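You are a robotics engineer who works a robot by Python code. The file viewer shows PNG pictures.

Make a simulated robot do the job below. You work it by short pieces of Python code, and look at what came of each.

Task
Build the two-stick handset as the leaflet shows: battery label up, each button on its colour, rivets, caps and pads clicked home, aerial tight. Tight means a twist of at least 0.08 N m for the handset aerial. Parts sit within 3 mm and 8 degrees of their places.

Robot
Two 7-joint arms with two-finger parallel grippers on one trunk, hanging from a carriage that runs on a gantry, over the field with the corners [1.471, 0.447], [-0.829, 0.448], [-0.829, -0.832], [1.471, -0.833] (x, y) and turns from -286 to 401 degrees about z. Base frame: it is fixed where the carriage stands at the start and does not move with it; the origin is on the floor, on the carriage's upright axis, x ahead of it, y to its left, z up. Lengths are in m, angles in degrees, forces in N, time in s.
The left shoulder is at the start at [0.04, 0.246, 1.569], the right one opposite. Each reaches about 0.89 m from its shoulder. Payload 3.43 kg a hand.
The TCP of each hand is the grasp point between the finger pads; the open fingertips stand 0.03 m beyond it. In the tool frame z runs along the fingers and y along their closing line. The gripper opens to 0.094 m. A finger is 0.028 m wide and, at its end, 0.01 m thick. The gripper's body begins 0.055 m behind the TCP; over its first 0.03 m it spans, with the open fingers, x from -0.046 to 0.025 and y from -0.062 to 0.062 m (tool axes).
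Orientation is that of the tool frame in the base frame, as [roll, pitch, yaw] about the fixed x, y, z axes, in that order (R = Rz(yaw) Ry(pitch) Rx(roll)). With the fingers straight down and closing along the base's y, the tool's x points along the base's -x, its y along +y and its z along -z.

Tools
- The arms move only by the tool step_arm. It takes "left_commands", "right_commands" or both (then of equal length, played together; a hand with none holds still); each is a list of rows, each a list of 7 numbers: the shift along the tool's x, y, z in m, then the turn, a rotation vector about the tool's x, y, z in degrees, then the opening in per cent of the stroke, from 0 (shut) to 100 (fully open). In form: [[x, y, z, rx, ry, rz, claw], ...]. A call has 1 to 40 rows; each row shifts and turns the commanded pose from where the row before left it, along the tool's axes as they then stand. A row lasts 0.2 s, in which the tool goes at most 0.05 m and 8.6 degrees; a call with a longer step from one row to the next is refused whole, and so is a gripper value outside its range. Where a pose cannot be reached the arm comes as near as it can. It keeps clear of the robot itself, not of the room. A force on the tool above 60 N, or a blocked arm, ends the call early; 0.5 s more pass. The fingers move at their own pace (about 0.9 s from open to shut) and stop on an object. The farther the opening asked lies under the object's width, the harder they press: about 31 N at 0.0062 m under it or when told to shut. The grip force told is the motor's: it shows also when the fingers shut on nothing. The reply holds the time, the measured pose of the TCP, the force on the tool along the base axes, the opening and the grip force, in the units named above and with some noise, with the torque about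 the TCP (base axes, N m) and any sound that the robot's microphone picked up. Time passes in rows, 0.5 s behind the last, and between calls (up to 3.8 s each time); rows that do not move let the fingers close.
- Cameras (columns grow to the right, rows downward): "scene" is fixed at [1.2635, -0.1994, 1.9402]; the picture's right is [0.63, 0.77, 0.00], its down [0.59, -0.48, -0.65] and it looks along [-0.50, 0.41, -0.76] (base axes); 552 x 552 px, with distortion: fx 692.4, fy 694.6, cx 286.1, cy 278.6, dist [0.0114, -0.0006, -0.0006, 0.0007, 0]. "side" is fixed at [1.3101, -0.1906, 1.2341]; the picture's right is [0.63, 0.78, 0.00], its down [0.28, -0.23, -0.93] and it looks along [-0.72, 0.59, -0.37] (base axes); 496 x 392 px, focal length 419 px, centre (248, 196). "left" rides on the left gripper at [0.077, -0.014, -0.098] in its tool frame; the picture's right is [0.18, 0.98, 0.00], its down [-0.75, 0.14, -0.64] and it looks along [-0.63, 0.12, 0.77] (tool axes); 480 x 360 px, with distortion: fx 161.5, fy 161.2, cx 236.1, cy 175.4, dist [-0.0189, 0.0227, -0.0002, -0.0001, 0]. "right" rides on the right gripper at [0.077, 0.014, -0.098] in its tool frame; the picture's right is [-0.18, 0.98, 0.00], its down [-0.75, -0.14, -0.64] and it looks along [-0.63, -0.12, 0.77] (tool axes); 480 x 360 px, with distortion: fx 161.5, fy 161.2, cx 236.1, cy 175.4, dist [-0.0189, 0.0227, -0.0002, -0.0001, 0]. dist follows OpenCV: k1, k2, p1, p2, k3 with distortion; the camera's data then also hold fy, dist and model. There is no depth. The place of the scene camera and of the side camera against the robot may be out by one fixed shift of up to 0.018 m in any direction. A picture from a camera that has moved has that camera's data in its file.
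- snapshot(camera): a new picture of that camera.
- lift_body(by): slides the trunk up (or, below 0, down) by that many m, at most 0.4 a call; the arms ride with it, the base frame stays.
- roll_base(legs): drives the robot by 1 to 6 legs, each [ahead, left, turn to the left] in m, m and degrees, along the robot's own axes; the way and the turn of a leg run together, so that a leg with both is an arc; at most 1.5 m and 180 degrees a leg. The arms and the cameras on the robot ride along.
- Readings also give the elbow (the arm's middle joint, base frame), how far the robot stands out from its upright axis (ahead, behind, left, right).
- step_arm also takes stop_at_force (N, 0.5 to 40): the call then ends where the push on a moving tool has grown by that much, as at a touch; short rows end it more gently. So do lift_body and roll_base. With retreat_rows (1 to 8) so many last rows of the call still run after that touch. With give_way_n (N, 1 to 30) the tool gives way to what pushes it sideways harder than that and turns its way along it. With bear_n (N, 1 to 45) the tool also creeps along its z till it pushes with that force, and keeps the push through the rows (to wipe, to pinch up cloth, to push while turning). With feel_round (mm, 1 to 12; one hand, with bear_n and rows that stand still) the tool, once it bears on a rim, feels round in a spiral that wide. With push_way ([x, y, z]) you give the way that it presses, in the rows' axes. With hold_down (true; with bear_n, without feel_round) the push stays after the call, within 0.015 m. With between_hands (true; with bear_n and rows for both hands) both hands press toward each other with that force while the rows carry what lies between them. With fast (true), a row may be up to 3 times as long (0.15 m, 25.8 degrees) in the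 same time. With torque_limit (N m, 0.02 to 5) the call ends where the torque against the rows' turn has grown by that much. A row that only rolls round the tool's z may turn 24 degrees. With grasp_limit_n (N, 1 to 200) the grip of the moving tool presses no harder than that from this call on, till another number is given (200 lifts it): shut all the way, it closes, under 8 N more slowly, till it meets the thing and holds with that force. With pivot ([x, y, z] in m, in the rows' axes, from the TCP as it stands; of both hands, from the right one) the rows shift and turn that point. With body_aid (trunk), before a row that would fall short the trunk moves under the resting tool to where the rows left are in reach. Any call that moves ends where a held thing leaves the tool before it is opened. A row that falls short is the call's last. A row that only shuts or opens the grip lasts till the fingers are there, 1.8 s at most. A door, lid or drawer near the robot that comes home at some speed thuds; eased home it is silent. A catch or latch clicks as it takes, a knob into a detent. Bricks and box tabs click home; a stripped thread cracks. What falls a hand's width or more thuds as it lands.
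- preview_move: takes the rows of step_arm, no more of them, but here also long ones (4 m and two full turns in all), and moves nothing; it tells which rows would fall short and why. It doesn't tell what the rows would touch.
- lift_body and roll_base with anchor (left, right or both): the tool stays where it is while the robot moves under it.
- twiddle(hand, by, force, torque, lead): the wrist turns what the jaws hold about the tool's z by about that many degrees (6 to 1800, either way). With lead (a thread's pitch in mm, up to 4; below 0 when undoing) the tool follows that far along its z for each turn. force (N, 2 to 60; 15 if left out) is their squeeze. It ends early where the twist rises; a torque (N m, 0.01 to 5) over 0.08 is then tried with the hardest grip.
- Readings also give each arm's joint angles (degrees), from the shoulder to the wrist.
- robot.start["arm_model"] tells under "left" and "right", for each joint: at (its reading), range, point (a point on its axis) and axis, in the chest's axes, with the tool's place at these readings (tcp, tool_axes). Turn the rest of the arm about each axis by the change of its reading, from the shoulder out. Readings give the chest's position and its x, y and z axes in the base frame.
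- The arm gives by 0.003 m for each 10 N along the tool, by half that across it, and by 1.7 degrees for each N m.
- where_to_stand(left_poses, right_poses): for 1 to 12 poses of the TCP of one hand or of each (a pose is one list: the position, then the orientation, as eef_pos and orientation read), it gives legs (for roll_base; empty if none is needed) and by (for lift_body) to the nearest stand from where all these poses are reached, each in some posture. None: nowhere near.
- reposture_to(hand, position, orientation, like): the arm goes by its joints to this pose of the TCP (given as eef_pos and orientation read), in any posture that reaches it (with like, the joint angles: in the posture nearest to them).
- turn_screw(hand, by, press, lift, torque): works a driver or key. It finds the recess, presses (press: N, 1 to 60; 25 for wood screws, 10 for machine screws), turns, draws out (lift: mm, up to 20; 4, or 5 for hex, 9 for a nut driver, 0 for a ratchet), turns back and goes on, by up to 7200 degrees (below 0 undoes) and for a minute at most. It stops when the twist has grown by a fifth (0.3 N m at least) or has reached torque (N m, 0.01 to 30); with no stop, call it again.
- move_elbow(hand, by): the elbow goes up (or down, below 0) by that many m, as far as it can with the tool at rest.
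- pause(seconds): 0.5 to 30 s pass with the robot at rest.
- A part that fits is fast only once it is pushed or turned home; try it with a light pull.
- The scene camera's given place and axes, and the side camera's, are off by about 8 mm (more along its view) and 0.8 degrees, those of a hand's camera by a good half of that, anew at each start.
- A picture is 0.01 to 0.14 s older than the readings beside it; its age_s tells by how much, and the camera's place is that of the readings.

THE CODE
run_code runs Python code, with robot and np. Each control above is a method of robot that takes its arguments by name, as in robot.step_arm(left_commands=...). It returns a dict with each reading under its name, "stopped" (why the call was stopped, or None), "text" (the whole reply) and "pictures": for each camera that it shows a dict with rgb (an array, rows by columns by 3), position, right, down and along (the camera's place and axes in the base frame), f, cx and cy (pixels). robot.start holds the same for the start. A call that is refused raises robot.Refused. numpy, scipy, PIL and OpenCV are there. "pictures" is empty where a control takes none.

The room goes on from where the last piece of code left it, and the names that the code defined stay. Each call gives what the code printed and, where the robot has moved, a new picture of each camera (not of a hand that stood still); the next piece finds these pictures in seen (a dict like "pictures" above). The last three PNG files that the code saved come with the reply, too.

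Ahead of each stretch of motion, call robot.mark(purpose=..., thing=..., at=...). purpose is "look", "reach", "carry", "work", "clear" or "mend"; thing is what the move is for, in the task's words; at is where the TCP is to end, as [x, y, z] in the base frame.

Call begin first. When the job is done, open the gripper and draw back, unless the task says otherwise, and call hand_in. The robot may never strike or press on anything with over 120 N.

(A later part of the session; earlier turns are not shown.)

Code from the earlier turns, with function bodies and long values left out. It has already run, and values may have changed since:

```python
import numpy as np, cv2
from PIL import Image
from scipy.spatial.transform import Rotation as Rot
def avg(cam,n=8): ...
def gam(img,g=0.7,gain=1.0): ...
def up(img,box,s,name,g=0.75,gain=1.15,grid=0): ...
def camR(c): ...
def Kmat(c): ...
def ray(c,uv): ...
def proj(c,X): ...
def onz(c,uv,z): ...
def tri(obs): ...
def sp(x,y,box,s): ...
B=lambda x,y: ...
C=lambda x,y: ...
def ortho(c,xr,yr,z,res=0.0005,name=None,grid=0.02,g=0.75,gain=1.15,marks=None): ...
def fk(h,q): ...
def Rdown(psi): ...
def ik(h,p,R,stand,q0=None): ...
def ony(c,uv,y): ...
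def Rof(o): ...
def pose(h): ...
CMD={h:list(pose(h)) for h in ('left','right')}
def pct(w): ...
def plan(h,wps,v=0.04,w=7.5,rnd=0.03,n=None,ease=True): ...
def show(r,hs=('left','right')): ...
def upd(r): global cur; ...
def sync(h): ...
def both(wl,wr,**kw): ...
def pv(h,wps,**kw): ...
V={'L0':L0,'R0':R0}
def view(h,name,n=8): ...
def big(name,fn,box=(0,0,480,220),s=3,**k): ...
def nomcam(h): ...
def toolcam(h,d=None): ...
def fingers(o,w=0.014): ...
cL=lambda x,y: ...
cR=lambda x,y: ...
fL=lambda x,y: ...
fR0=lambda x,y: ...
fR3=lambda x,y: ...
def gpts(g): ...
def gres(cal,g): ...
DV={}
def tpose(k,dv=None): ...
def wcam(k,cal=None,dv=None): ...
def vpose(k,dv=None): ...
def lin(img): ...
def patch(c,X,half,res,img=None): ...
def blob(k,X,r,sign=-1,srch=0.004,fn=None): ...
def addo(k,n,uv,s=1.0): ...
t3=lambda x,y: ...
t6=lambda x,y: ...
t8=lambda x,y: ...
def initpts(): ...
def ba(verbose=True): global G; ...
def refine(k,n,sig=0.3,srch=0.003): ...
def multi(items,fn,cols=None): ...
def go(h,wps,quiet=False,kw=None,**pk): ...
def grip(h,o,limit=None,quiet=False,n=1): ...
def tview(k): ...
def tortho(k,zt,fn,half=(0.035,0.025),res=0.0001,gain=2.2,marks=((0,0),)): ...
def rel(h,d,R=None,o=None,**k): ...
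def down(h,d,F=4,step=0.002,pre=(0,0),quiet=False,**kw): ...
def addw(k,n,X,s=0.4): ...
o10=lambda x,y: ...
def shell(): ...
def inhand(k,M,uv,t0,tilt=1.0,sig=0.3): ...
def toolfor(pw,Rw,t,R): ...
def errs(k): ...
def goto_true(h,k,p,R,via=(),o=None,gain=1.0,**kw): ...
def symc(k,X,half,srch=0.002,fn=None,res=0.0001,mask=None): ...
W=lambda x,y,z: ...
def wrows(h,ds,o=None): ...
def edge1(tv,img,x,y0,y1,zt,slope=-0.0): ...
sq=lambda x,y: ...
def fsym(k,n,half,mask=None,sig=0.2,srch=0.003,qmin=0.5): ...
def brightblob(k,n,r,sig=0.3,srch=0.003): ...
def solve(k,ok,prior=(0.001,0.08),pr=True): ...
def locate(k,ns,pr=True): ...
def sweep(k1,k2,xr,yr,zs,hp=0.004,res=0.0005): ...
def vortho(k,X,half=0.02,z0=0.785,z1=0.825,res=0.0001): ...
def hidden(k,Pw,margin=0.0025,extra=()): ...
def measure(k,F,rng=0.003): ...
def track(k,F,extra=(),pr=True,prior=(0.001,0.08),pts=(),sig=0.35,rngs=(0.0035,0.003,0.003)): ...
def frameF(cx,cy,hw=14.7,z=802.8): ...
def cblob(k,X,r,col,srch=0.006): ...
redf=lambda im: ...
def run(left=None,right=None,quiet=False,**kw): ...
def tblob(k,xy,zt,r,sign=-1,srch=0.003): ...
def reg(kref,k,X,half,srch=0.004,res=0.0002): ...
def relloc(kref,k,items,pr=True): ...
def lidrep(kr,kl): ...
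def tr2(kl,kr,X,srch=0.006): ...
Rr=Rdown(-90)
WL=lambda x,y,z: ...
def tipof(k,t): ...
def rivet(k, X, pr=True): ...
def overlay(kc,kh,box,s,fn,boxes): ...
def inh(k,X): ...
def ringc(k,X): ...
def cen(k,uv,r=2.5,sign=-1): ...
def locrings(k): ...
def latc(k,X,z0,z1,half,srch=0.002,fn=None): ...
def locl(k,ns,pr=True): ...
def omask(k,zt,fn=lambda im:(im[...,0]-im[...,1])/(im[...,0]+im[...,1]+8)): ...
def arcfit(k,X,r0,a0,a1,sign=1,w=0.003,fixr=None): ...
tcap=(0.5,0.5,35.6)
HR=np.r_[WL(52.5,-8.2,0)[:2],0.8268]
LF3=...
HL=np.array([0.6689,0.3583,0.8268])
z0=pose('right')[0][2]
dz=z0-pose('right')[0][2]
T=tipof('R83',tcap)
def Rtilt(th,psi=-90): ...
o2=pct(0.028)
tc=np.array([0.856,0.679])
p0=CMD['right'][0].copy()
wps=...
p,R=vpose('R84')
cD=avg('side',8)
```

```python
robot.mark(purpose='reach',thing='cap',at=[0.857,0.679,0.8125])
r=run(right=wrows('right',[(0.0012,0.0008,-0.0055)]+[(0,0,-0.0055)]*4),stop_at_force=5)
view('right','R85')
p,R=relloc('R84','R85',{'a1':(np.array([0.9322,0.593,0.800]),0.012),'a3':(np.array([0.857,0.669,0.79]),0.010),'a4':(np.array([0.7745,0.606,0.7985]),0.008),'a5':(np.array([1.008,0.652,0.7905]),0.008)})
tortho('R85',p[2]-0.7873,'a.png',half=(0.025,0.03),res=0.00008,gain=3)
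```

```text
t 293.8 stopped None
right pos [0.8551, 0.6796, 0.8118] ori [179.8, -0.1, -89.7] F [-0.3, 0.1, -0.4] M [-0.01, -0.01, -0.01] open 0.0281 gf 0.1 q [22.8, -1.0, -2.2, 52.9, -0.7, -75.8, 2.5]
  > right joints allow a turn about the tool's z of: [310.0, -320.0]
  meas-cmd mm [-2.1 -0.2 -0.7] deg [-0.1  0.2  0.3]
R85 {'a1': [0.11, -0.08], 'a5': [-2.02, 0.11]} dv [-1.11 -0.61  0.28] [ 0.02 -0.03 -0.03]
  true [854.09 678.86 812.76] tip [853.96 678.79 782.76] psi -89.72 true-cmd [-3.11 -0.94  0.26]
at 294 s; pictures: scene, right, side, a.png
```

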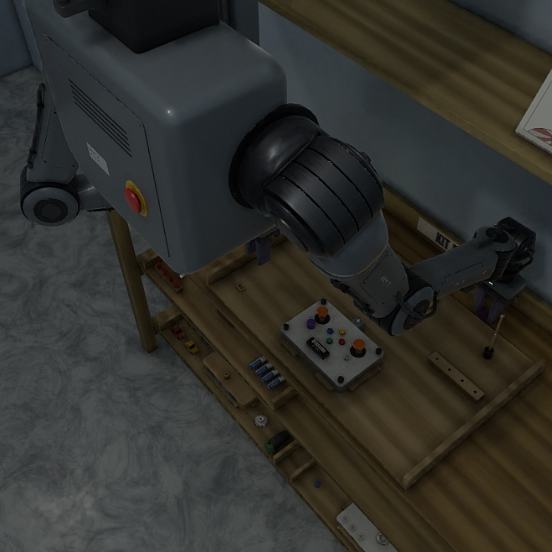

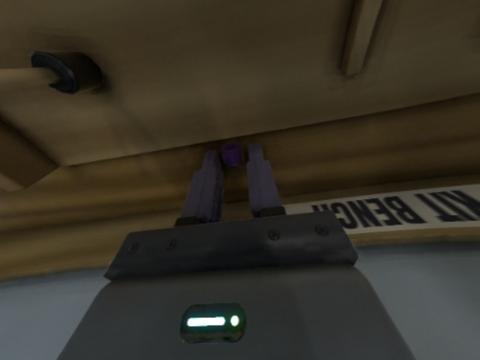

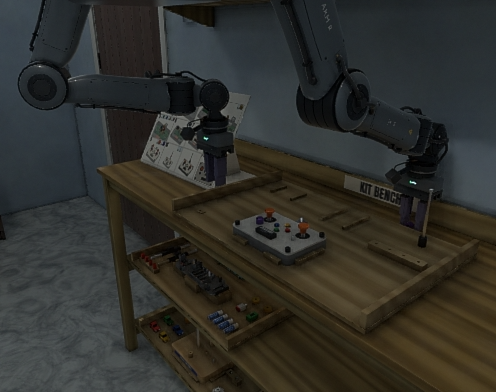

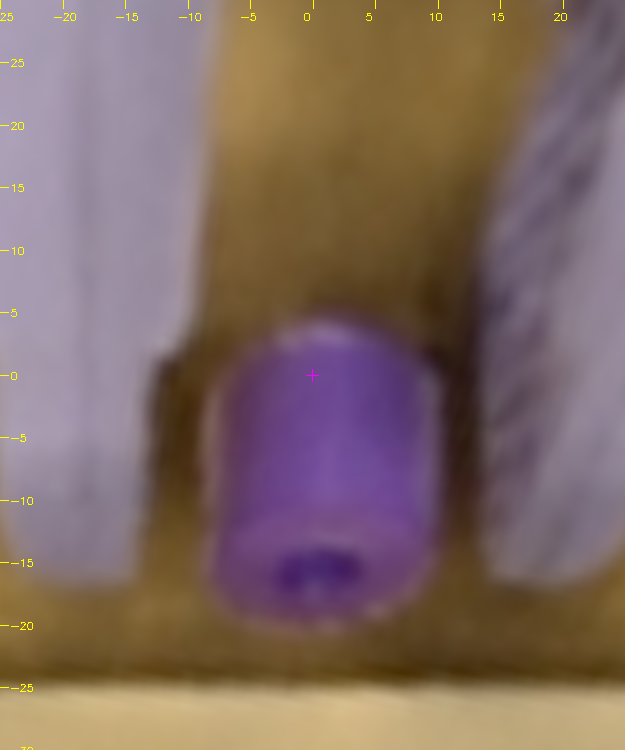

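```python
r=grip('right',0); assert 0.015<r['right_opening']<0.019
view('right','R86'); tortho('R86',0.0255,'a.png',half=(0.025,0.03),res=0.00008,gain=3)
def boxpts(x0,x1,y0,y1,z0,z1,n=5):
    g=np.array(np.meshgrid(np.linspace(x0,x1,n),np.linspace(y0,y1,n),np.linspace(z0,z1,n))).reshape(3,-1).T; return g/1000
HP={'fing':boxpts(-14,14,-28,28,-55,30),'palm':boxpts(-25,25,-50,50,-100,-55),'cam':boxpts(58,104,-4,32,-128,-80),'wrist':boxpts(-50,50,-50,50,-270,-110),'cap':boxpts(1,16,-9,9,17,34.5)}
def clear(rows,h='right',obs=None):
    p,R=CMD[h][0].copy(),CMD[h][1].copy(); out={}
    for i,x in enumerate(rows):
        for t in (0.5,0.5):
            p=p+R@np.array(x[:3])*t; R=R@Rot.from_rotvec(np.radians(x[3:6])*t).as_matrix()
            for n,P in HP.items():
                Q=p+P@R.T
                for on,(lo,hi) in obs.items():
                    d=np.linalg.norm(np.maximum(np.maximum(np.array(lo)-Q,Q-np.array(hi)),0),axis=1).min()
                    if d<out.get((n,on),(9,))[0]: out[(n,on)]=(round(float(d),4),i)
    return {k:v for k,v in out.items() if v[0]<0.03}
OB={'bench':((0.2,0.26,0.72),(1.4,0.76,0.7787)),'tray':((0.43,0.265,0.77),(1.022,0.652,0.7905)),'set':((0.62,0.29,0.79),(0.82,0.45,0.843)),'rack':((0.864,0.49,0.79),(0.99,0.515,0.804)),'aer':((0.922,0.584,0.79),(0.941,0.602,0.922)),'rail':((1.008,0.265,0.79),(1.022,0.655,0.818))}
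Rt=Rtilt(85); ts=np.array([0.885,0.31,0.7905+0.0158*0.996+0.0341*0.087]); p0=CMD['right'][0].copy()
wps=[(p0+[0,0,0.04],Rr,0),(np.array([0.858,0.57,0.885]),Rtilt(5),0),(np.array([0.875,0.43,0.895]),Rtilt(35),0),(np.array([0.885,0.325,0.875]),Rtilt(70),0),(ts+[0,0,0.035],Rt,0),(ts+[0,0,0.008],Rt,0)]
rows=plan('right',wps,rnd=0.02); print(ts,len(rows),clear(rows,obs=OB)); print(robot.preview_move(right_commands=rows)['text'])
```

```text
t 294.5 stopped None
right pos [0.8549, 0.6796, 0.8117] ori [179.8, -0.1, -89.7] F [0.6, 0.4, -0.9] M [0.05, -0.01, 0.01] open 0.0167 gf 31.4 q [22.8, -1.0, -2.2, 52.8, -0.7, -75.8, 2.5]
  > right joints allow a turn about the tool's z of: [310.0, -320.0]
  meas-cmd mm [-2.3 -0.2 -0.8] deg [-0.1  0.2  0.3]
[0.885     0.31      0.8092035] 17 {('fing', 'bench'): (0.0122, 0), ('fing', 'tray'): (0.0015, 16), ('fing', 'set'): (0.0281, 7), ('palm', 'bench'): (0.0112, 16), ('palm', 'tray'): (0.0105, 16), ('palm', 'aer'): (0.0144, 2), ('cap', 'bench'): (0.0077, 0), ('cap', 'tray'): (0.0, 16)}
every row is in reach
at 295 s; pictures: scene, right, side, a.png
```

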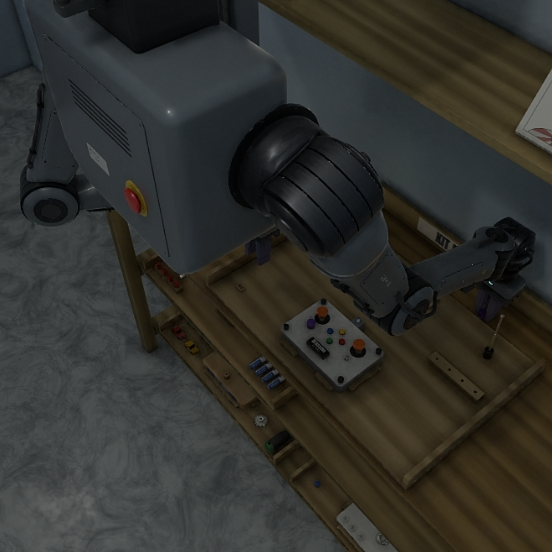

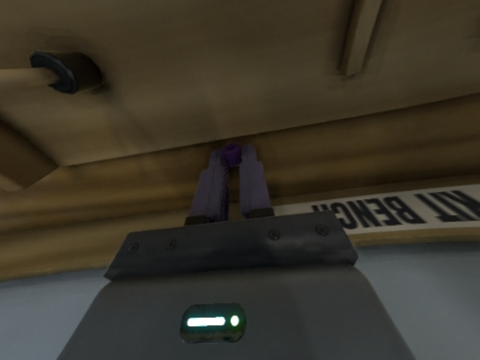

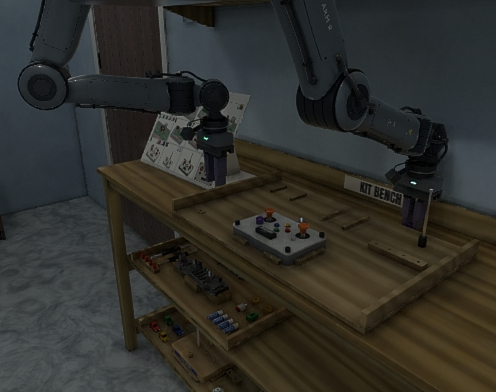

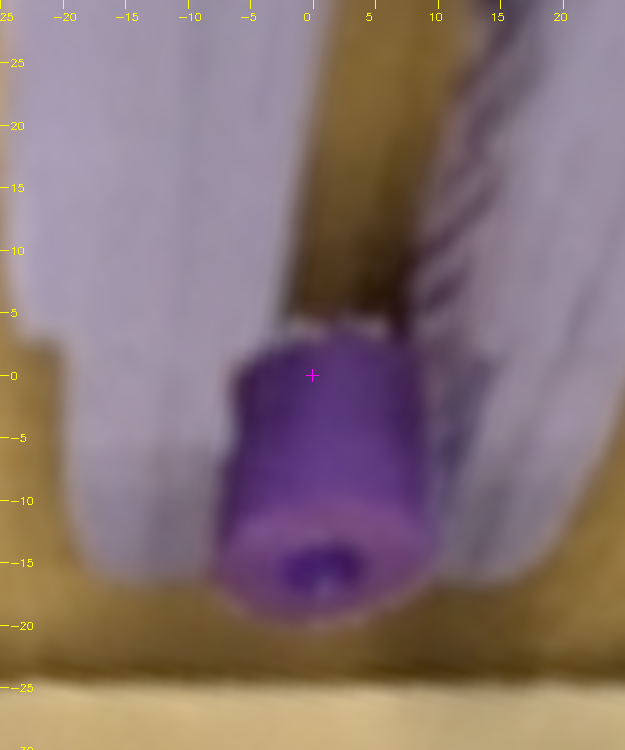

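```python
def clear(rows,h='right',obs=None,parts=None):
    p,R=CMD[h][0].copy(),CMD[h][1].copy(); out={}
    for i,x in enumerate(rows):
        for t in (0.5,1.0):
            pp=p+R@np.array(x[:3])*t; RR_=R@Rot.from_rotvec(np.radians(x[3:6])*t).as_matrix()
            for n,P in (parts or HP).items():
                Q=pp+P@RR_.T
                for on,(lo,hi) in obs.items():
                    d=np.linalg.norm(np.maximum(np.maximum(np.array(lo)-Q,Q-np.array(hi)),0),axis=1).min()
                    if d<out.get((n,on),(9,))[0]: out[(n,on)]=(round(float(d),4),i)
        p,R=pp,RR_
    return {k:v for k,v in out.items() if v[0]<0.03}
wps=[(p0+[-0.003,0,0.045],Rr,0),(np.array([0.85,0.57,0.888]),Rtilt(5),0),(np.array([0.878,0.43,0.895]),Rtilt(35),0),(np.array([0.885,0.325,0.875]),Rtilt(70),0),(ts+[0,0,0.035],Rt,0),(ts+[0,0,0.011],Rt,0)]
rows=plan('right',wps,rnd=0.02); cl=clear(rows,obs=OB); print(cl)
assert cl.get(('cap','tray'),(1,))[0]>0.008
robot.mark(purpose='carry',thing='cap',at=ts.tolist())
r=go('right',wps,rnd=0.02)
view('right','R87'); big('R87','a.png',box=(0,0,480,300),s=3)
cD=avg('side',8); cD['hand']='side'; V['D26']=cD
up(cD['rgb'],(230,220,380,340),8,'c.png',grid=10,gain=1.8)
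```

```text
{('fing', 'bench'): (0.0122, 0), ('fing', 'tray'): (0.0131, 16), ('palm', 'bench'): (0.0225, 16), ('palm', 'tray'): (0.0153, 16), ('palm', 'aer'): (0.02, 2), ('cap', 'bench'): (0.0077, 0), ('cap', 'tray'): (0.0108, 16)}
t 298.4 stopped None
right pos [0.884, 0.3089, 0.8207] ori [175.7, 84.7, -94.2] F [-0.5, 0.7, -0.1] M [-0.03, 0.0, 0.0] open 0.0165 gf 31.4 q [-45.5, 2.5, -3.0, 77.1, 5.9, 53.0, 5.1]
  > right joints allow a turn about the tool's z of: [130.0, -220.0]
  meas-cmd mm [-1.  -1.1  0.5] deg [-0.29  0.4   0.08]
at 298 s; pictures: scene, right, side, a.png, c.png
```

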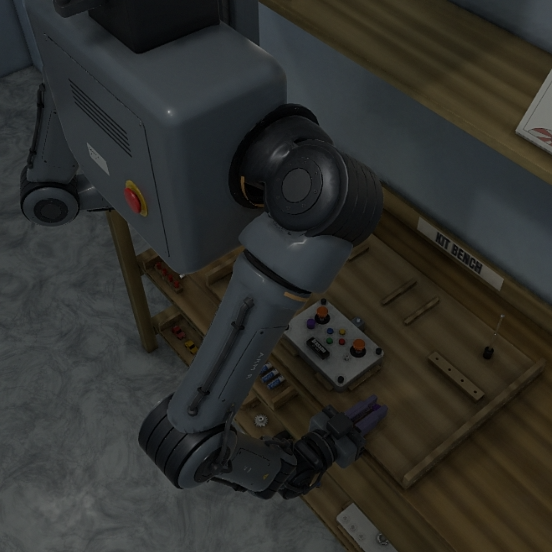

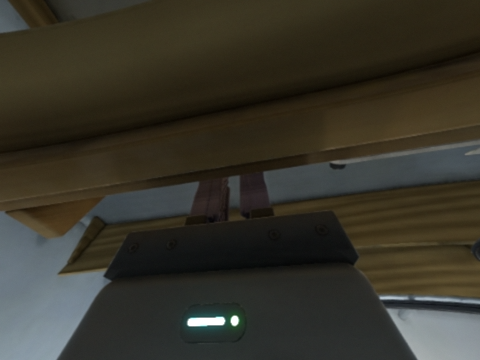

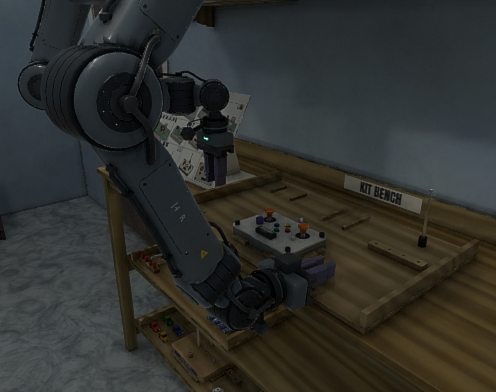

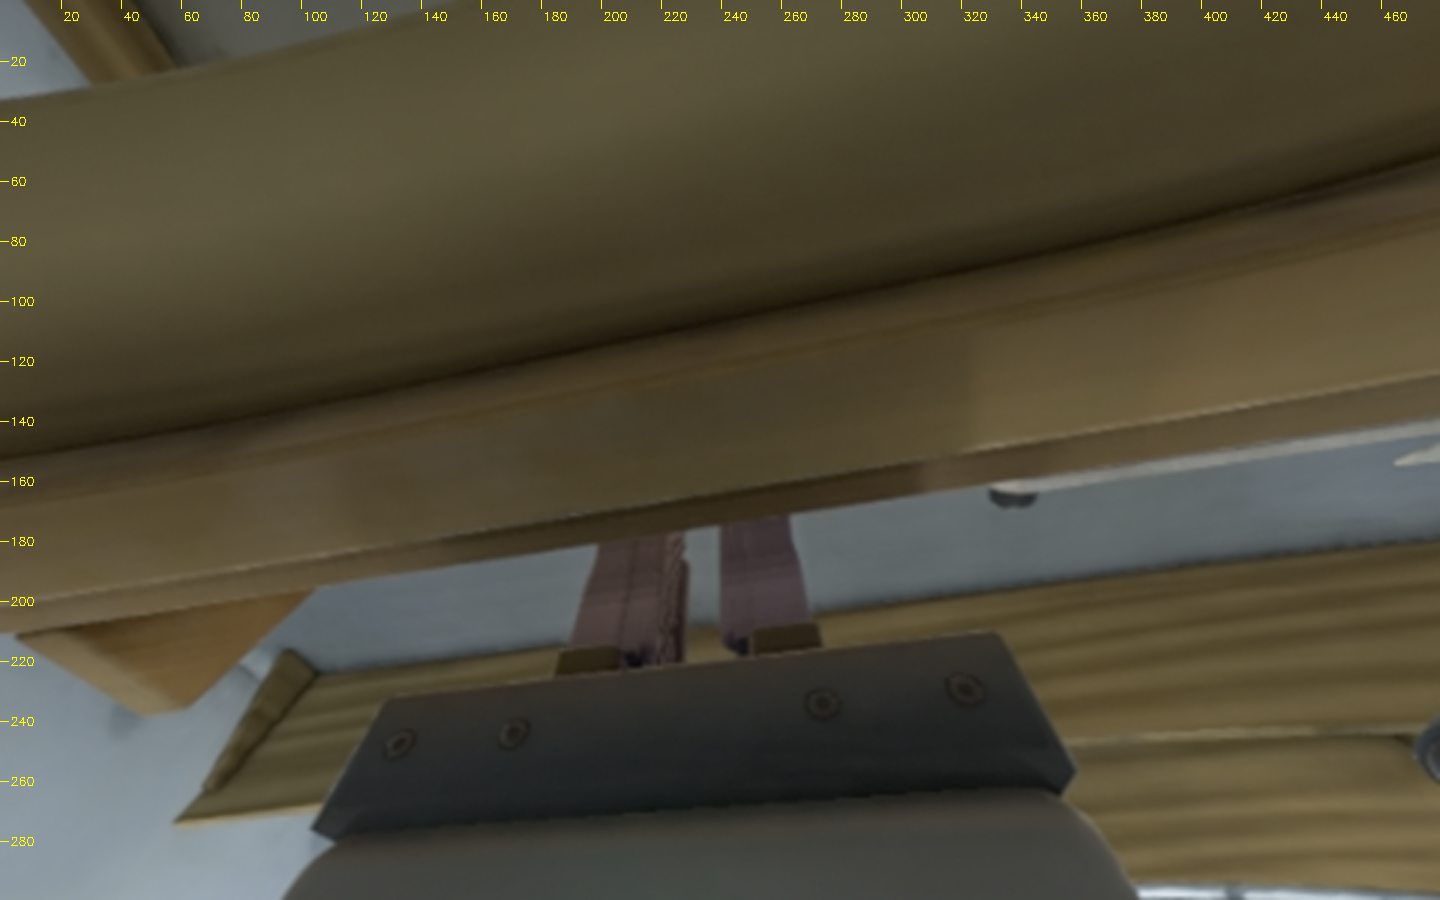

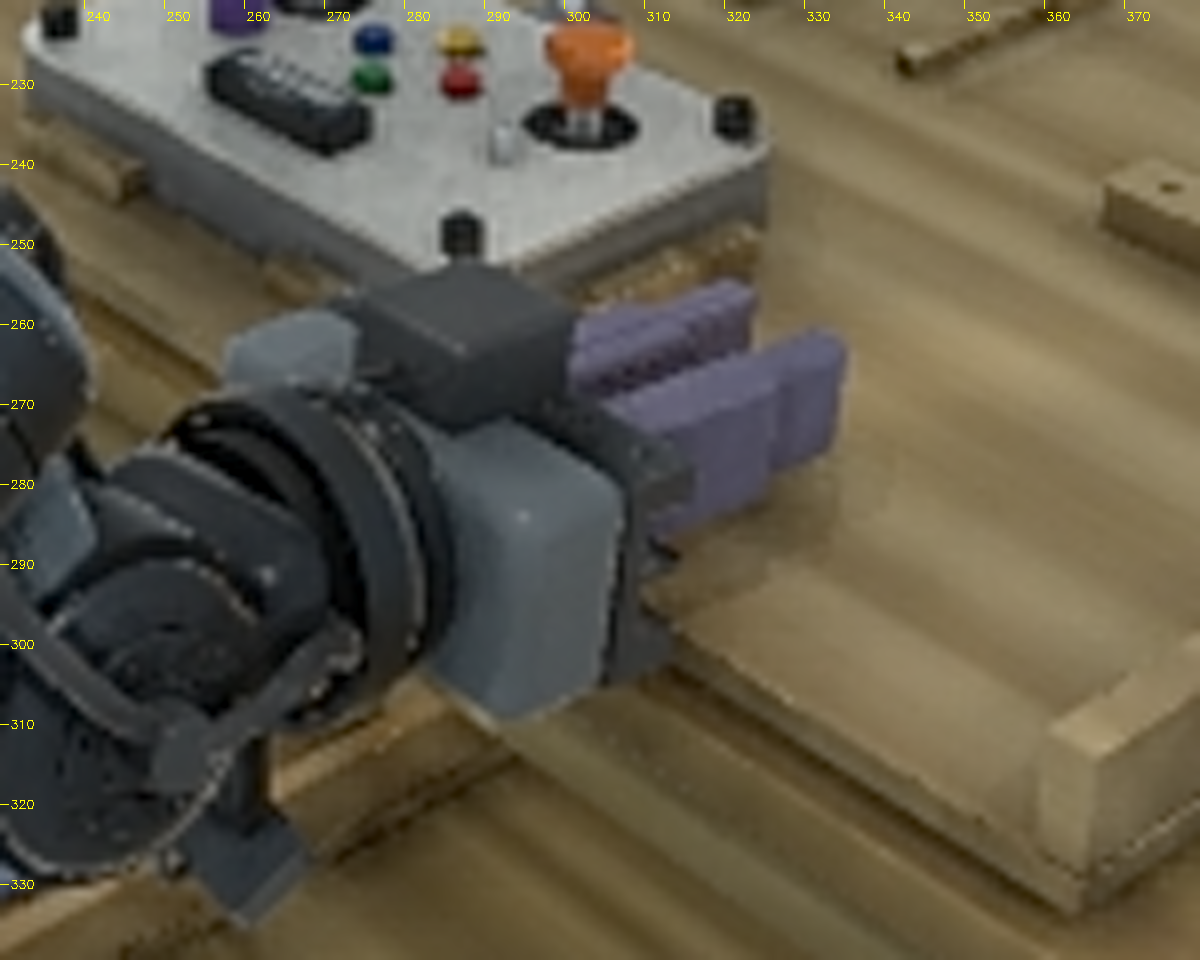

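```python
r=run(right=wrows('right',[(0,0,-0.0025)]*6),stop_at_force=3)
print(pose('right')[0]-ts)
```

```text
t 300.0 stopped stopped in row 6 (right hand): the force on the tool changed by as much as was asked; the commanded pose now lies on the row's line, as far along as the tool got
right pos [0.8836, 0.3099, 0.8114] ori [175.7, 84.6, -94.2] F [-0.2, -0.3, 0.9] M [-0.04, 0.0, 0.01] open 0.0165 gf 31.0 q [-44.1, 2.4, -2.9, 74.6, 5.8, 54.1, 5.1]
  > right joints allow a turn about the tool's z of: [150.0, -230.0]
  > stopped in row 6 (right hand): the force on the tool changed by as much as was asked; the commanded pose now lies on the row's line, as far along as the tool got
  meas-cmd mm [0. 0. 0.] deg [-0.39  0.4   0.08]
[-1.4000e-03 -1.0000e-04  2.1965e-03]
at 300 s; pictures: scene, right, side
```

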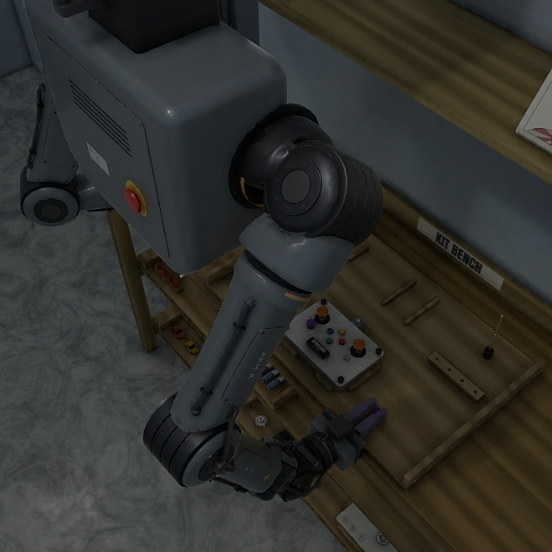

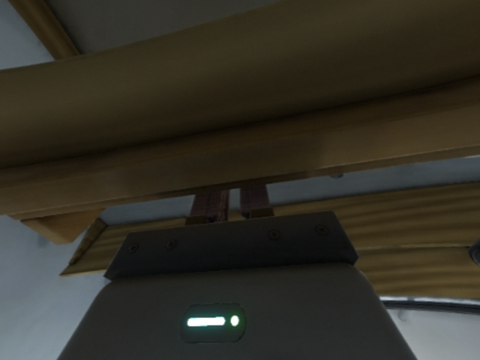

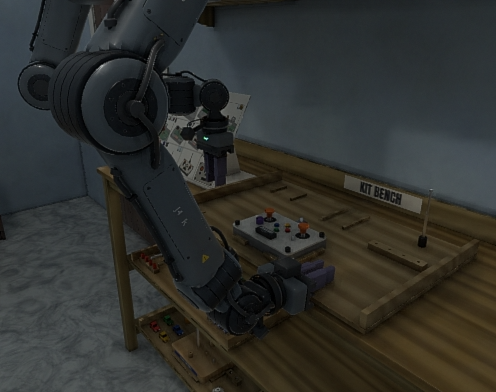

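```python
robot.mark(purpose='clear',thing='cap',at=[0.884,0.32,0.84])
r=grip('right',o2)
p0=CMD['right'][0].copy(); cp=p0+CMD['right'][1]@np.array([0.0158,-0.0005,0.0255]); print(cp)
wps=[(p0+[0,0,0.016],Rtilt(80),o2),(np.array([cp[0],cp[1]-0.015,0.853]),Rtilt(45),o2),(np.array([cp[0],cp[1]-0.001,0.858]),Rtilt(5),o2),(np.array([cp[0],cp[1]-0.0005,0.85]),Rr,o2)]
rows=plan('right',wps,rnd=0.015); cl=clear(rows,obs=OB,parts={k:v for k,v in HP.items() if k!='cap'}); print(cl)
assert min(v[0] for v in cl.values())>0.003
robot.mark(purpose='reach',thing='cap',at=[cp[0],cp[1],0.85])
r=go('right',wps,rnd=0.015)
view('right','R88'); big('R88','a.png')
p,R=locl('R88',['vFR','vBR']); print(inh('R88',[cp[0],cp[1],0.804]))
tortho('R88',p[2]-0.804,'b.png',half=(0.025,0.025),res=0.00008,gain=3)
```

```text
t 300.8 stopped None
right pos [0.8836, 0.3099, 0.8113] ori [175.8, 84.6, -94.1] F [-0.7, 0.3, -0.7] M [0.02, 0.01, 0.01] open 0.0285 gf 0.1 q [-44.1, 2.4, -2.9, 74.6, 5.8, 54.1, 5.1]
  > right joints allow a turn about the tool's z of: [150.0, -230.0]
  meas-cmd mm [ 0.   0.  -0.1] deg [-0.39  0.39  0.08]
[0.8841     0.3339259  0.79343765]
{('fing', 'bench'): (0.0204, 0), ('fing', 'tray'): (0.0086, 0), ('palm', 'bench'): (0.0207, 0), ('palm', 'tray'): (0.0146, 0)}
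t 303.7 stopped None
right pos [0.8851, 0.3326, 0.8504] ori [179.7, 0.0, -89.9] F [0.4, -0.5, 0.9] M [0.0, 0.03, -0.01] open 0.0285 gf 0.0 q [-39.3, -0.4, 5.1, 118.4, -16.5, -78.8, 11.7]
  > right joints allow a turn about the tool's z of: [120.0, -290.0]
  meas-cmd mm [ 1.  -0.8  0.4] deg [-0.   0.3  0.1]
R88 {'vFR': [0.08, 0.01], 'vBR': [-0.12, -0.0]} dv [0.03 0.06 0.09] [-0.    0.   -0.01]
  true [884.31 333.48 850.18] tip [884.15 333.46 820.18] psi -89.98 true-cmd [0.21 0.06 0.18]
[4.000e-02 4.800e-01 4.618e+01]
at 304 s; pictures: scene, right, side, a.png, b.png
```

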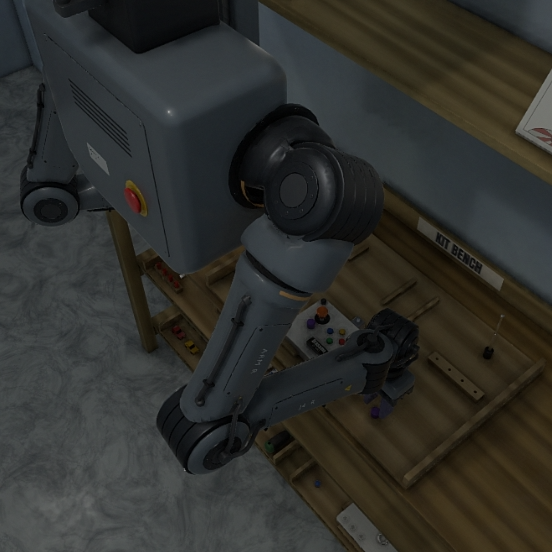

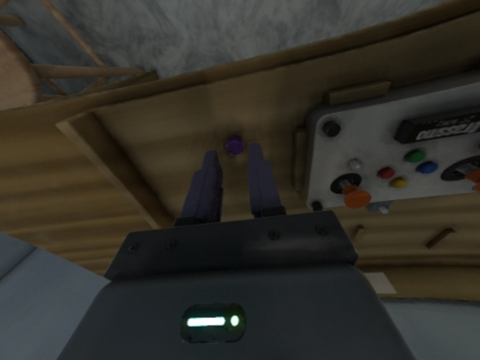

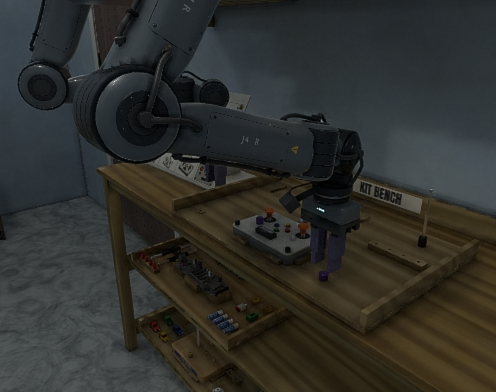

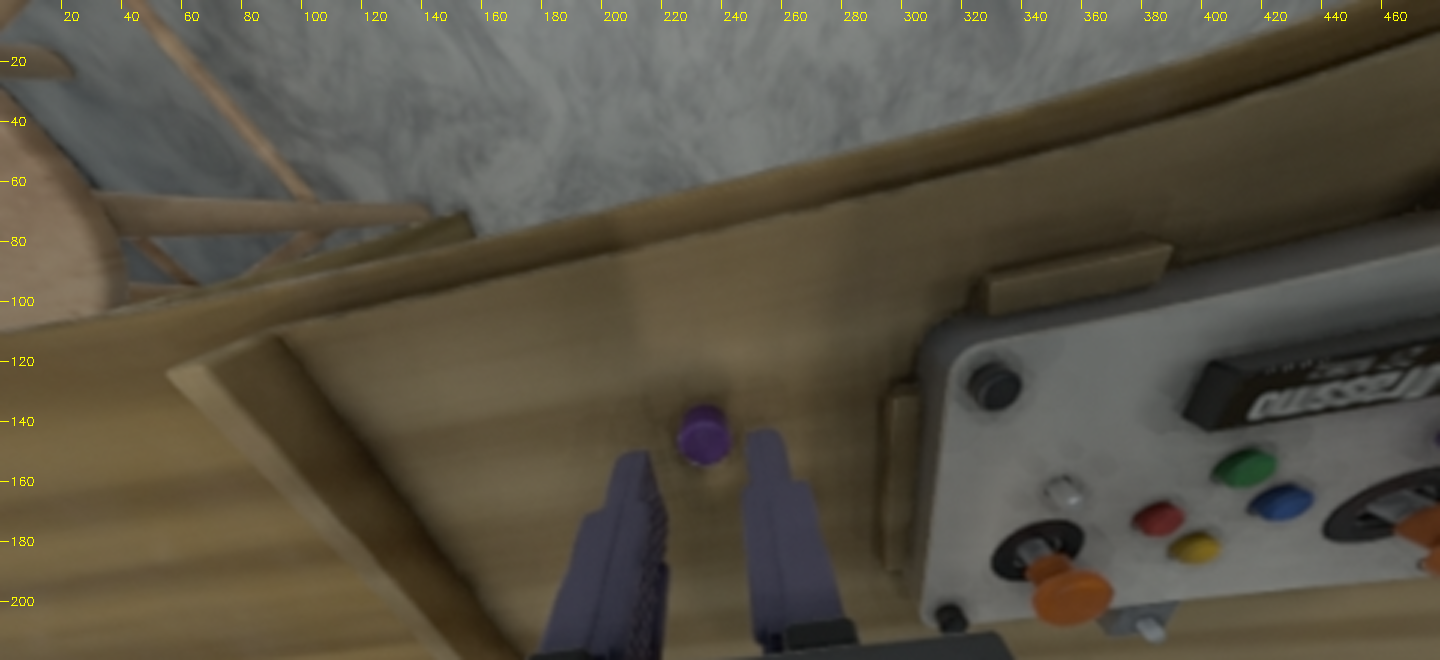

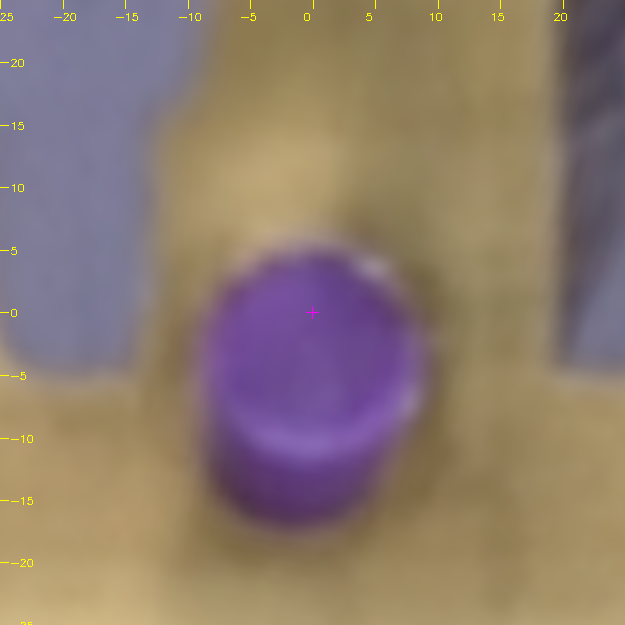

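```python
robot.mark(purpose='reach',thing='cap',at=[0.8838,0.33,0.826])
r=rel('right',(-0.0004,-0.0034,-0.0243),v=0.008)
r=grip('right',0); assert 0.015<r['right_opening']<0.019
view('right','R89'); p,R=locl('R89',['vFR','vBR']); print((p[2]-0.7905)*1000)
tortho('R89',p[2]-0.804,'a.png',half=(0.025,0.025),res=0.00008,gain=3)
```

```text
t 304.9 stopped None
right pos [0.8852, 0.3313, 0.826] ori [179.7, 0.0, -89.9] F [-0.1, -0.5, -0.4] M [0.0, -0.01, 0.0] open 0.0285 gf 0.1 q [-38.6, 2.1, 2.9, 113.9, -14.5, -75.0, 12.8]
  > right joints allow a turn about the tool's z of: [70.0, -290.0]
  meas-cmd mm [1.5 1.3 0.3] deg [-0.   0.3  0.1]
t 305.7 stopped None
right pos [0.8852, 0.3311, 0.826] ori [179.7, 0.0, -89.9] F [-0.3, 0.3, 0.2] M [-0.01, -0.02, 0.03] open 0.0164 gf 31.0 q [-38.6, 2.1, 2.9, 113.9, -14.5, -74.9, 12.8]
  > right joints allow a turn about the tool's z of: [70.0, -290.0]
  meas-cmd mm [1.5 1.1 0.3] deg [-0.   0.3  0.1]
weak vBR 0.21
R89 {'vFR': [0.01, -0.09]} dv [-0.3  -1.13 -0.43] [ 0.   -0.    0.01]
  true [884.01 329.66 825.54] tip [883.85 329.63 795.54] psi -89.96 true-cmd [ 0.31 -0.36 -0.16]
35.03709975494607
at 306 s; pictures: scene, right, side, a.png
```

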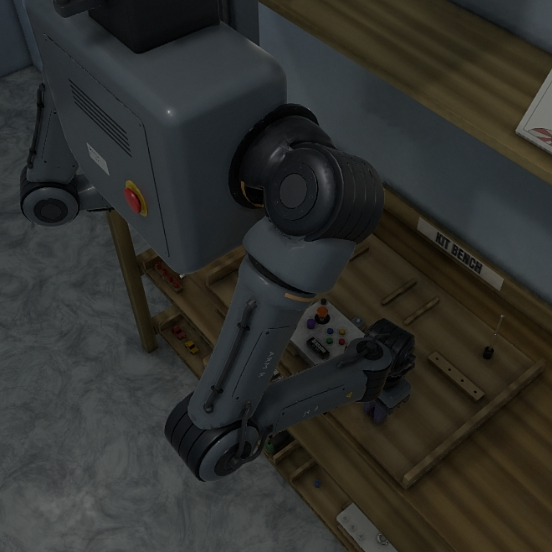

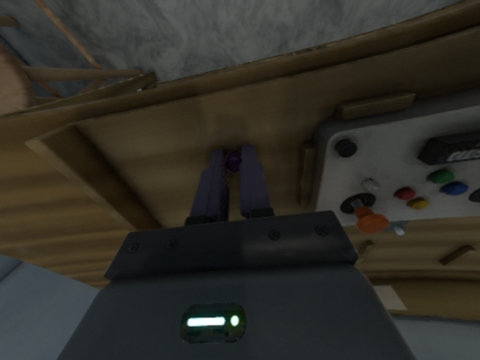

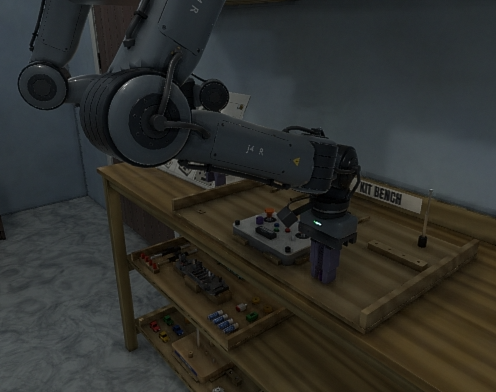

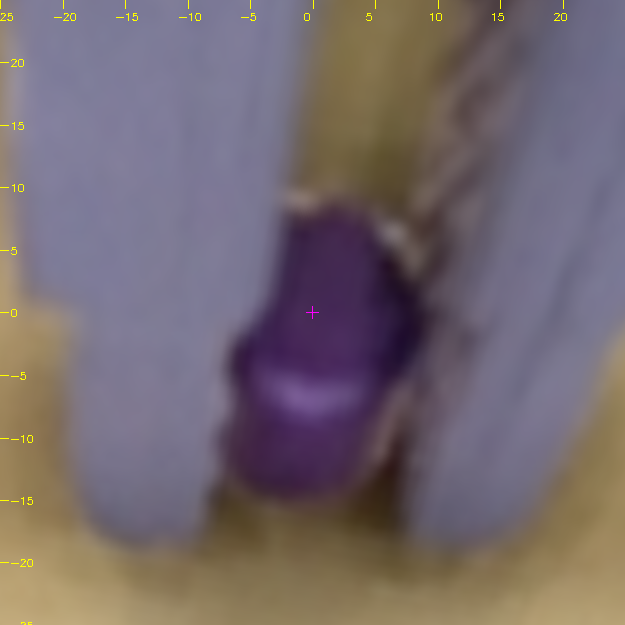

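```python
tcap=(0.5,1.1,35.1)
Ht=HR[:2]+[0,-0.0011]; p0=CMD['right'][0].copy()
robot.mark(purpose='carry',thing='cap',at=[Ht[0],Ht[1],0.854])
r=go('right',[(p0+[0,0,0.035],Rr,0),(np.array([0.84,0.342,0.878]),Rr,0),(np.r_[Ht+[0.006,0],0.879],Rr,0),(np.r_[Ht,0.875],Rr,0),(np.r_[Ht,0.867],Rr,0)],v=0.03,rnd=0.012)
view('right','R90'); big('R90','b.png')
LF4={'m1':(WL(-20,-35,827),0.007),'m2':(WL(20,-35,827),0.007),'m3':(WL(0,-5.5,822),0.008),'m5':(WL(80,-50,821.5),0.009),'m6':(WL(-17,11.5,822),0.008),'m7':(WL(76,-67.5,797.5),0.005)}
p,R=relloc('R76','R90',LF4)
T=tipof('R90',tcap); print('cap-shaft',np.round((T-HR)*1000,2))
multi([(k,(HR[0]-0.012,HR[0]+0.012),(HR[1]-0.014,HR[1]+0.014),z,0.00006,dict(marks=[HR],gain=2)) for k,z in (('R76',0.8268),('R76',0.8172),('R77',0.8268),('R90',0.8172))],'a.png')
```

```text
t 307.5 stopped None
right pos [0.7744, 0.3581, 0.8661] ori [179.7, 0.0, -89.9] F [0.1, 0.5, 0.1] M [0.0, 0.01, 0.03] open 0.0164 gf 31.5 q [-28.4, 14.4, -24.3, 117.1, -5.6, -85.4, 33.3]
  > right joints allow a turn about the tool's z of: [210.0, -270.0]
  meas-cmd mm [ 1.1 -0.2 -0.9] deg [-0.   0.3  0.1]
R90 {'m1': [-0.14, -0.24], 'm2': [0.1, -0.14], 'm3': [0.07, 0.87], 'm5': [-0.34, -0.33], 'm6': [0.0, 0.56], 'm7': [0.27, 0.16]} dv [ 0.12 -1.39  0.45] [ 0.03  0.02 -0.02]
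  true [774.18 356.39 867.1 ] tip [774.  356.4 837.1] psi -90.02 true-cmd [ 0.85 -1.93  0.1 ]
cap-shaft [ 1.13 -1.93  5.2 ]
at 308 s; pictures: scene, right, side, b.png, a.png
```

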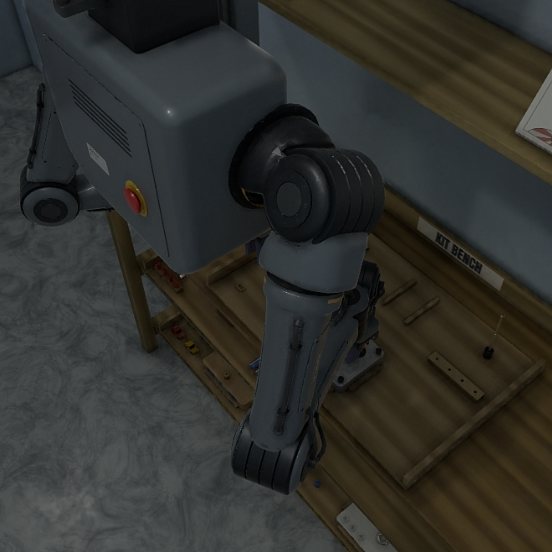

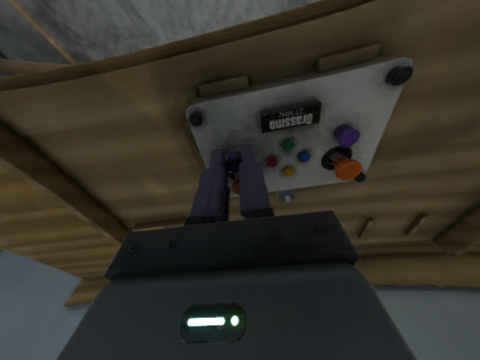

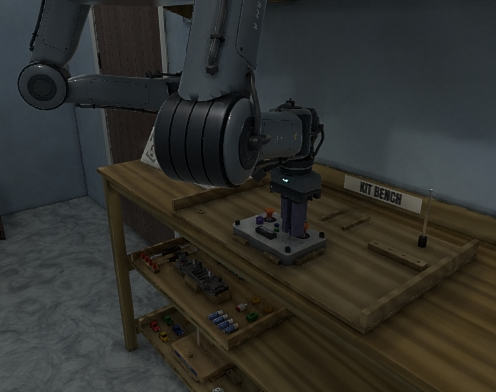

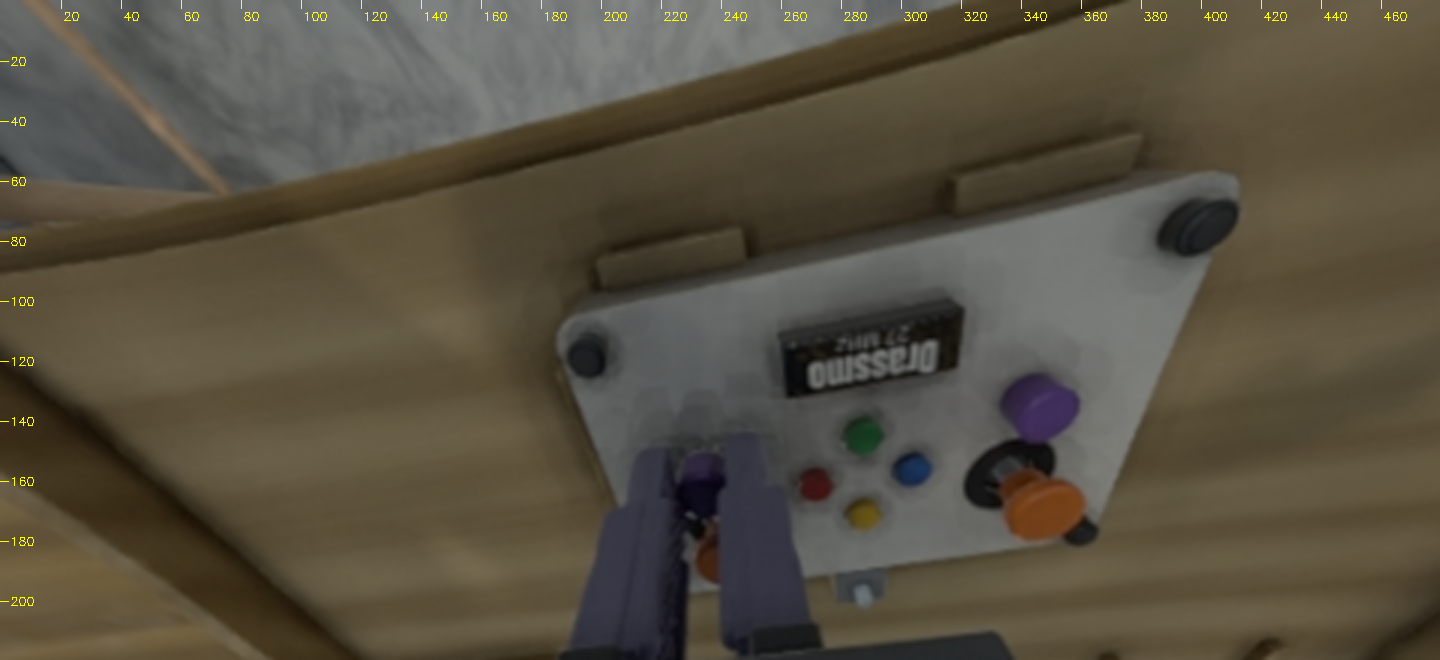

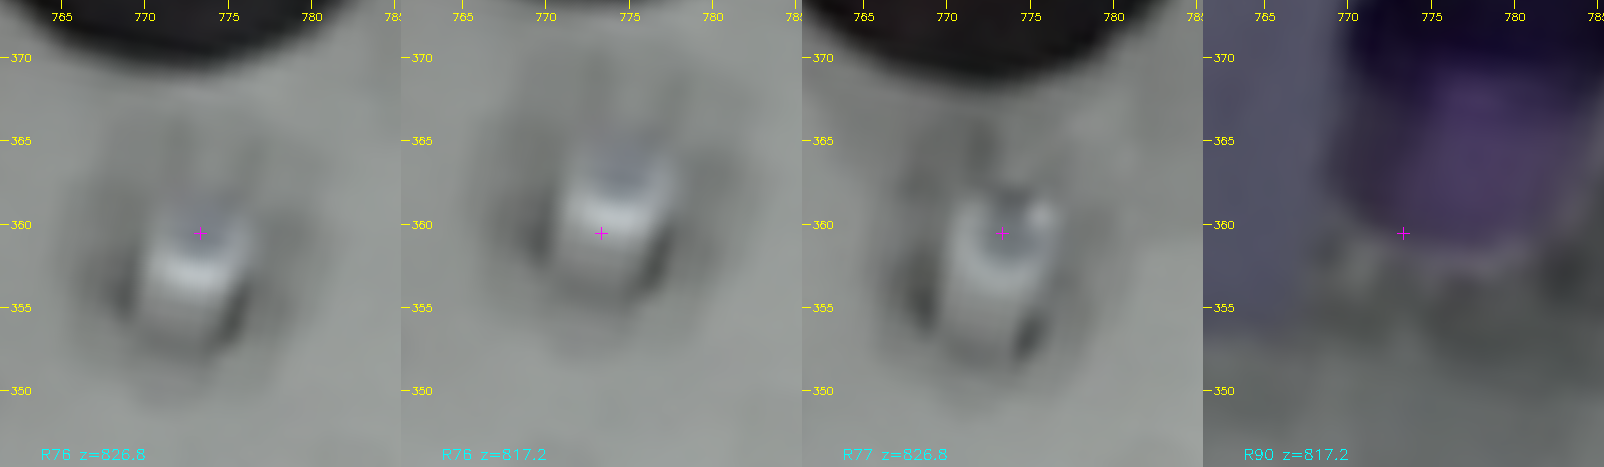

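```python
robot.mark(purpose='work',thing='cap',at=[0.7735,0.3595,0.853])
z0=pose('right')[0][2]
r=run(right=wrows('right',[(-0.0009,0.0015,-0.001),(0,0,-0.002)]+[(0,0,-0.0025)]*7),stop_at_force=9)
dz=z0-pose('right')[0][2]; print('sank',dz)
view('right','R91'); p,R=relloc('R90','R91',LF4)
T=tipof('R91',tcap); print('cap-shaft',np.round((T-HR)*1000,2))
tortho('R91',0.0221,'a.png',half=(0.025,0.025),res=0.00008,gain=3)
```

```text
t 309.9 stopped stopped in row 9 (right hand): the force on the tool changed by as much as was asked; the commanded pose now lies on the row's line, as far along as the tool got
right pos [0.7732, 0.3596, 0.8531] ori [179.8, -0.1, -89.9] F [0.8, 0.0, -1.1] M [-0.03, -0.05, 0.05] open 0.0164 gf 30.7 q [-27.5, 14.4, -24.8, 114.4, -5.3, -83.7, 33.5]
  > right joints allow a turn about the tool's z of: [210.0, -320.0]
  > heard: snap
  > stopped in row 9 (right hand): the force on the tool changed by as much as was asked; the commanded pose now lies on the row's line, as far along as the tool got
  meas-cmd mm [0. 0. 0.] deg [-0.1  0.2  0.1]
sank 0.013000000000000012
R91 {'m1': [-0.27, 0.2], 'm2': [-0.18, 0.13], 'm3': [0.62, -0.37], 'm5': [-0.09, -0.15], 'm6': [0.26, 0.05], 'm7': [0.09, -0.06]} dv [-0.08 -1.18 -0.59] [ 0.    0.02 -0.  ]
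  true [773.29 358.3  852.88] tip [773.12 358.23 822.88] psi -89.96 true-cmd [ 0.09 -1.3  -0.22]
cap-shaft [ 0.26 -0.11 -9.03]
at 310 s; pictures: scene, right, side, a.png
```

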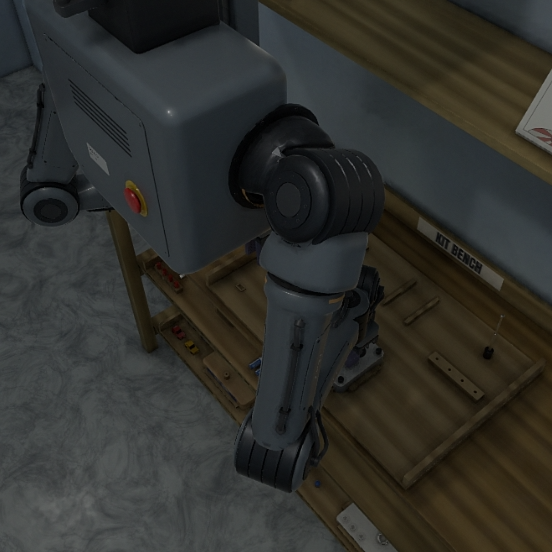

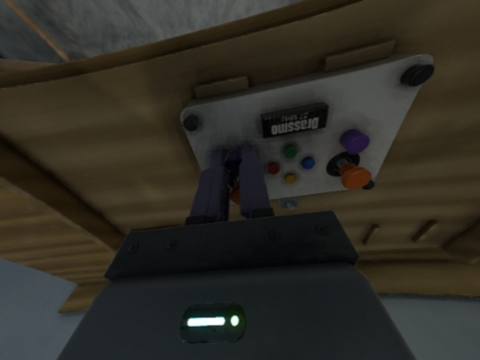

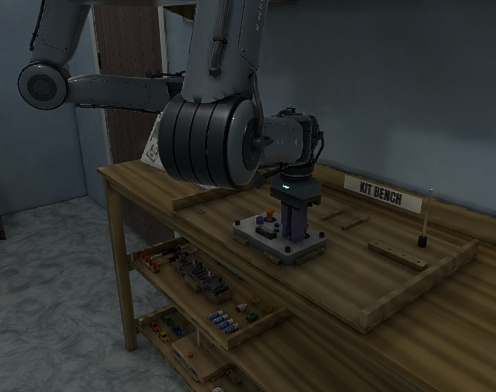

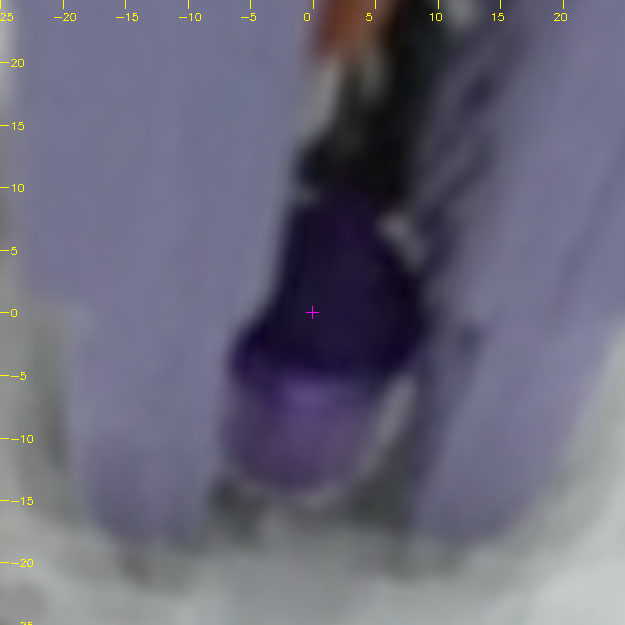

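```python
ae=np.array([0.9324,0.5930,0.7905])
ims=[vortho(k,ae,half=0.016,z0=0.775,z1=0.935,res=0.00015) for k in ('R78','R79','R84','R24','R56')]
Image.fromarray(np.hstack(ims)).save('a.png')
st=np.array([0.7213,0.4396,0.82])
for k in ('R68','R70'):
    print(k,np.round(wcam(k)['position']*1000))
ims=[vortho(k,st,half=0.018,z0=0.80,z1=0.836,res=0.0001) for k in ('R65','R56','R68','R88','R63')]
Image.fromarray(np.hstack(ims)).save('b.png')
for k in ('R65','R66','R67','R56','R55'):
    print(k,latc(k,st,0.817,0.822,0.0045))
multi([(k,(0.70,0.745),(0.42,0.462),z,0.0001,dict(marks=[st])) for k,z in (('R65',0.8142),('R56',0.8142),('R76',0.8142),('R65',0.822))],'c.png')
```

```text
R68 [836. 391. 947.]
R70 [837. 390. 927.]
R65 (array([0.87143769, 0.49050622]), np.float64(-0.0006000000000000001))
R66 (array([0.86489304, 0.5019562 ]), np.float64(-0.0008500000000000001))
R67 (array([0.86709582, 0.49814138]), np.float64(-0.00095))
R56 (array([ 0.72298968, -0.69085883]), np.float64(-0.0004))
R55 (array([ 0.72417571, -0.6896155 ]), np.float64(-0.00075))
at 310 s; pictures: a.png, b.png, c.png
```

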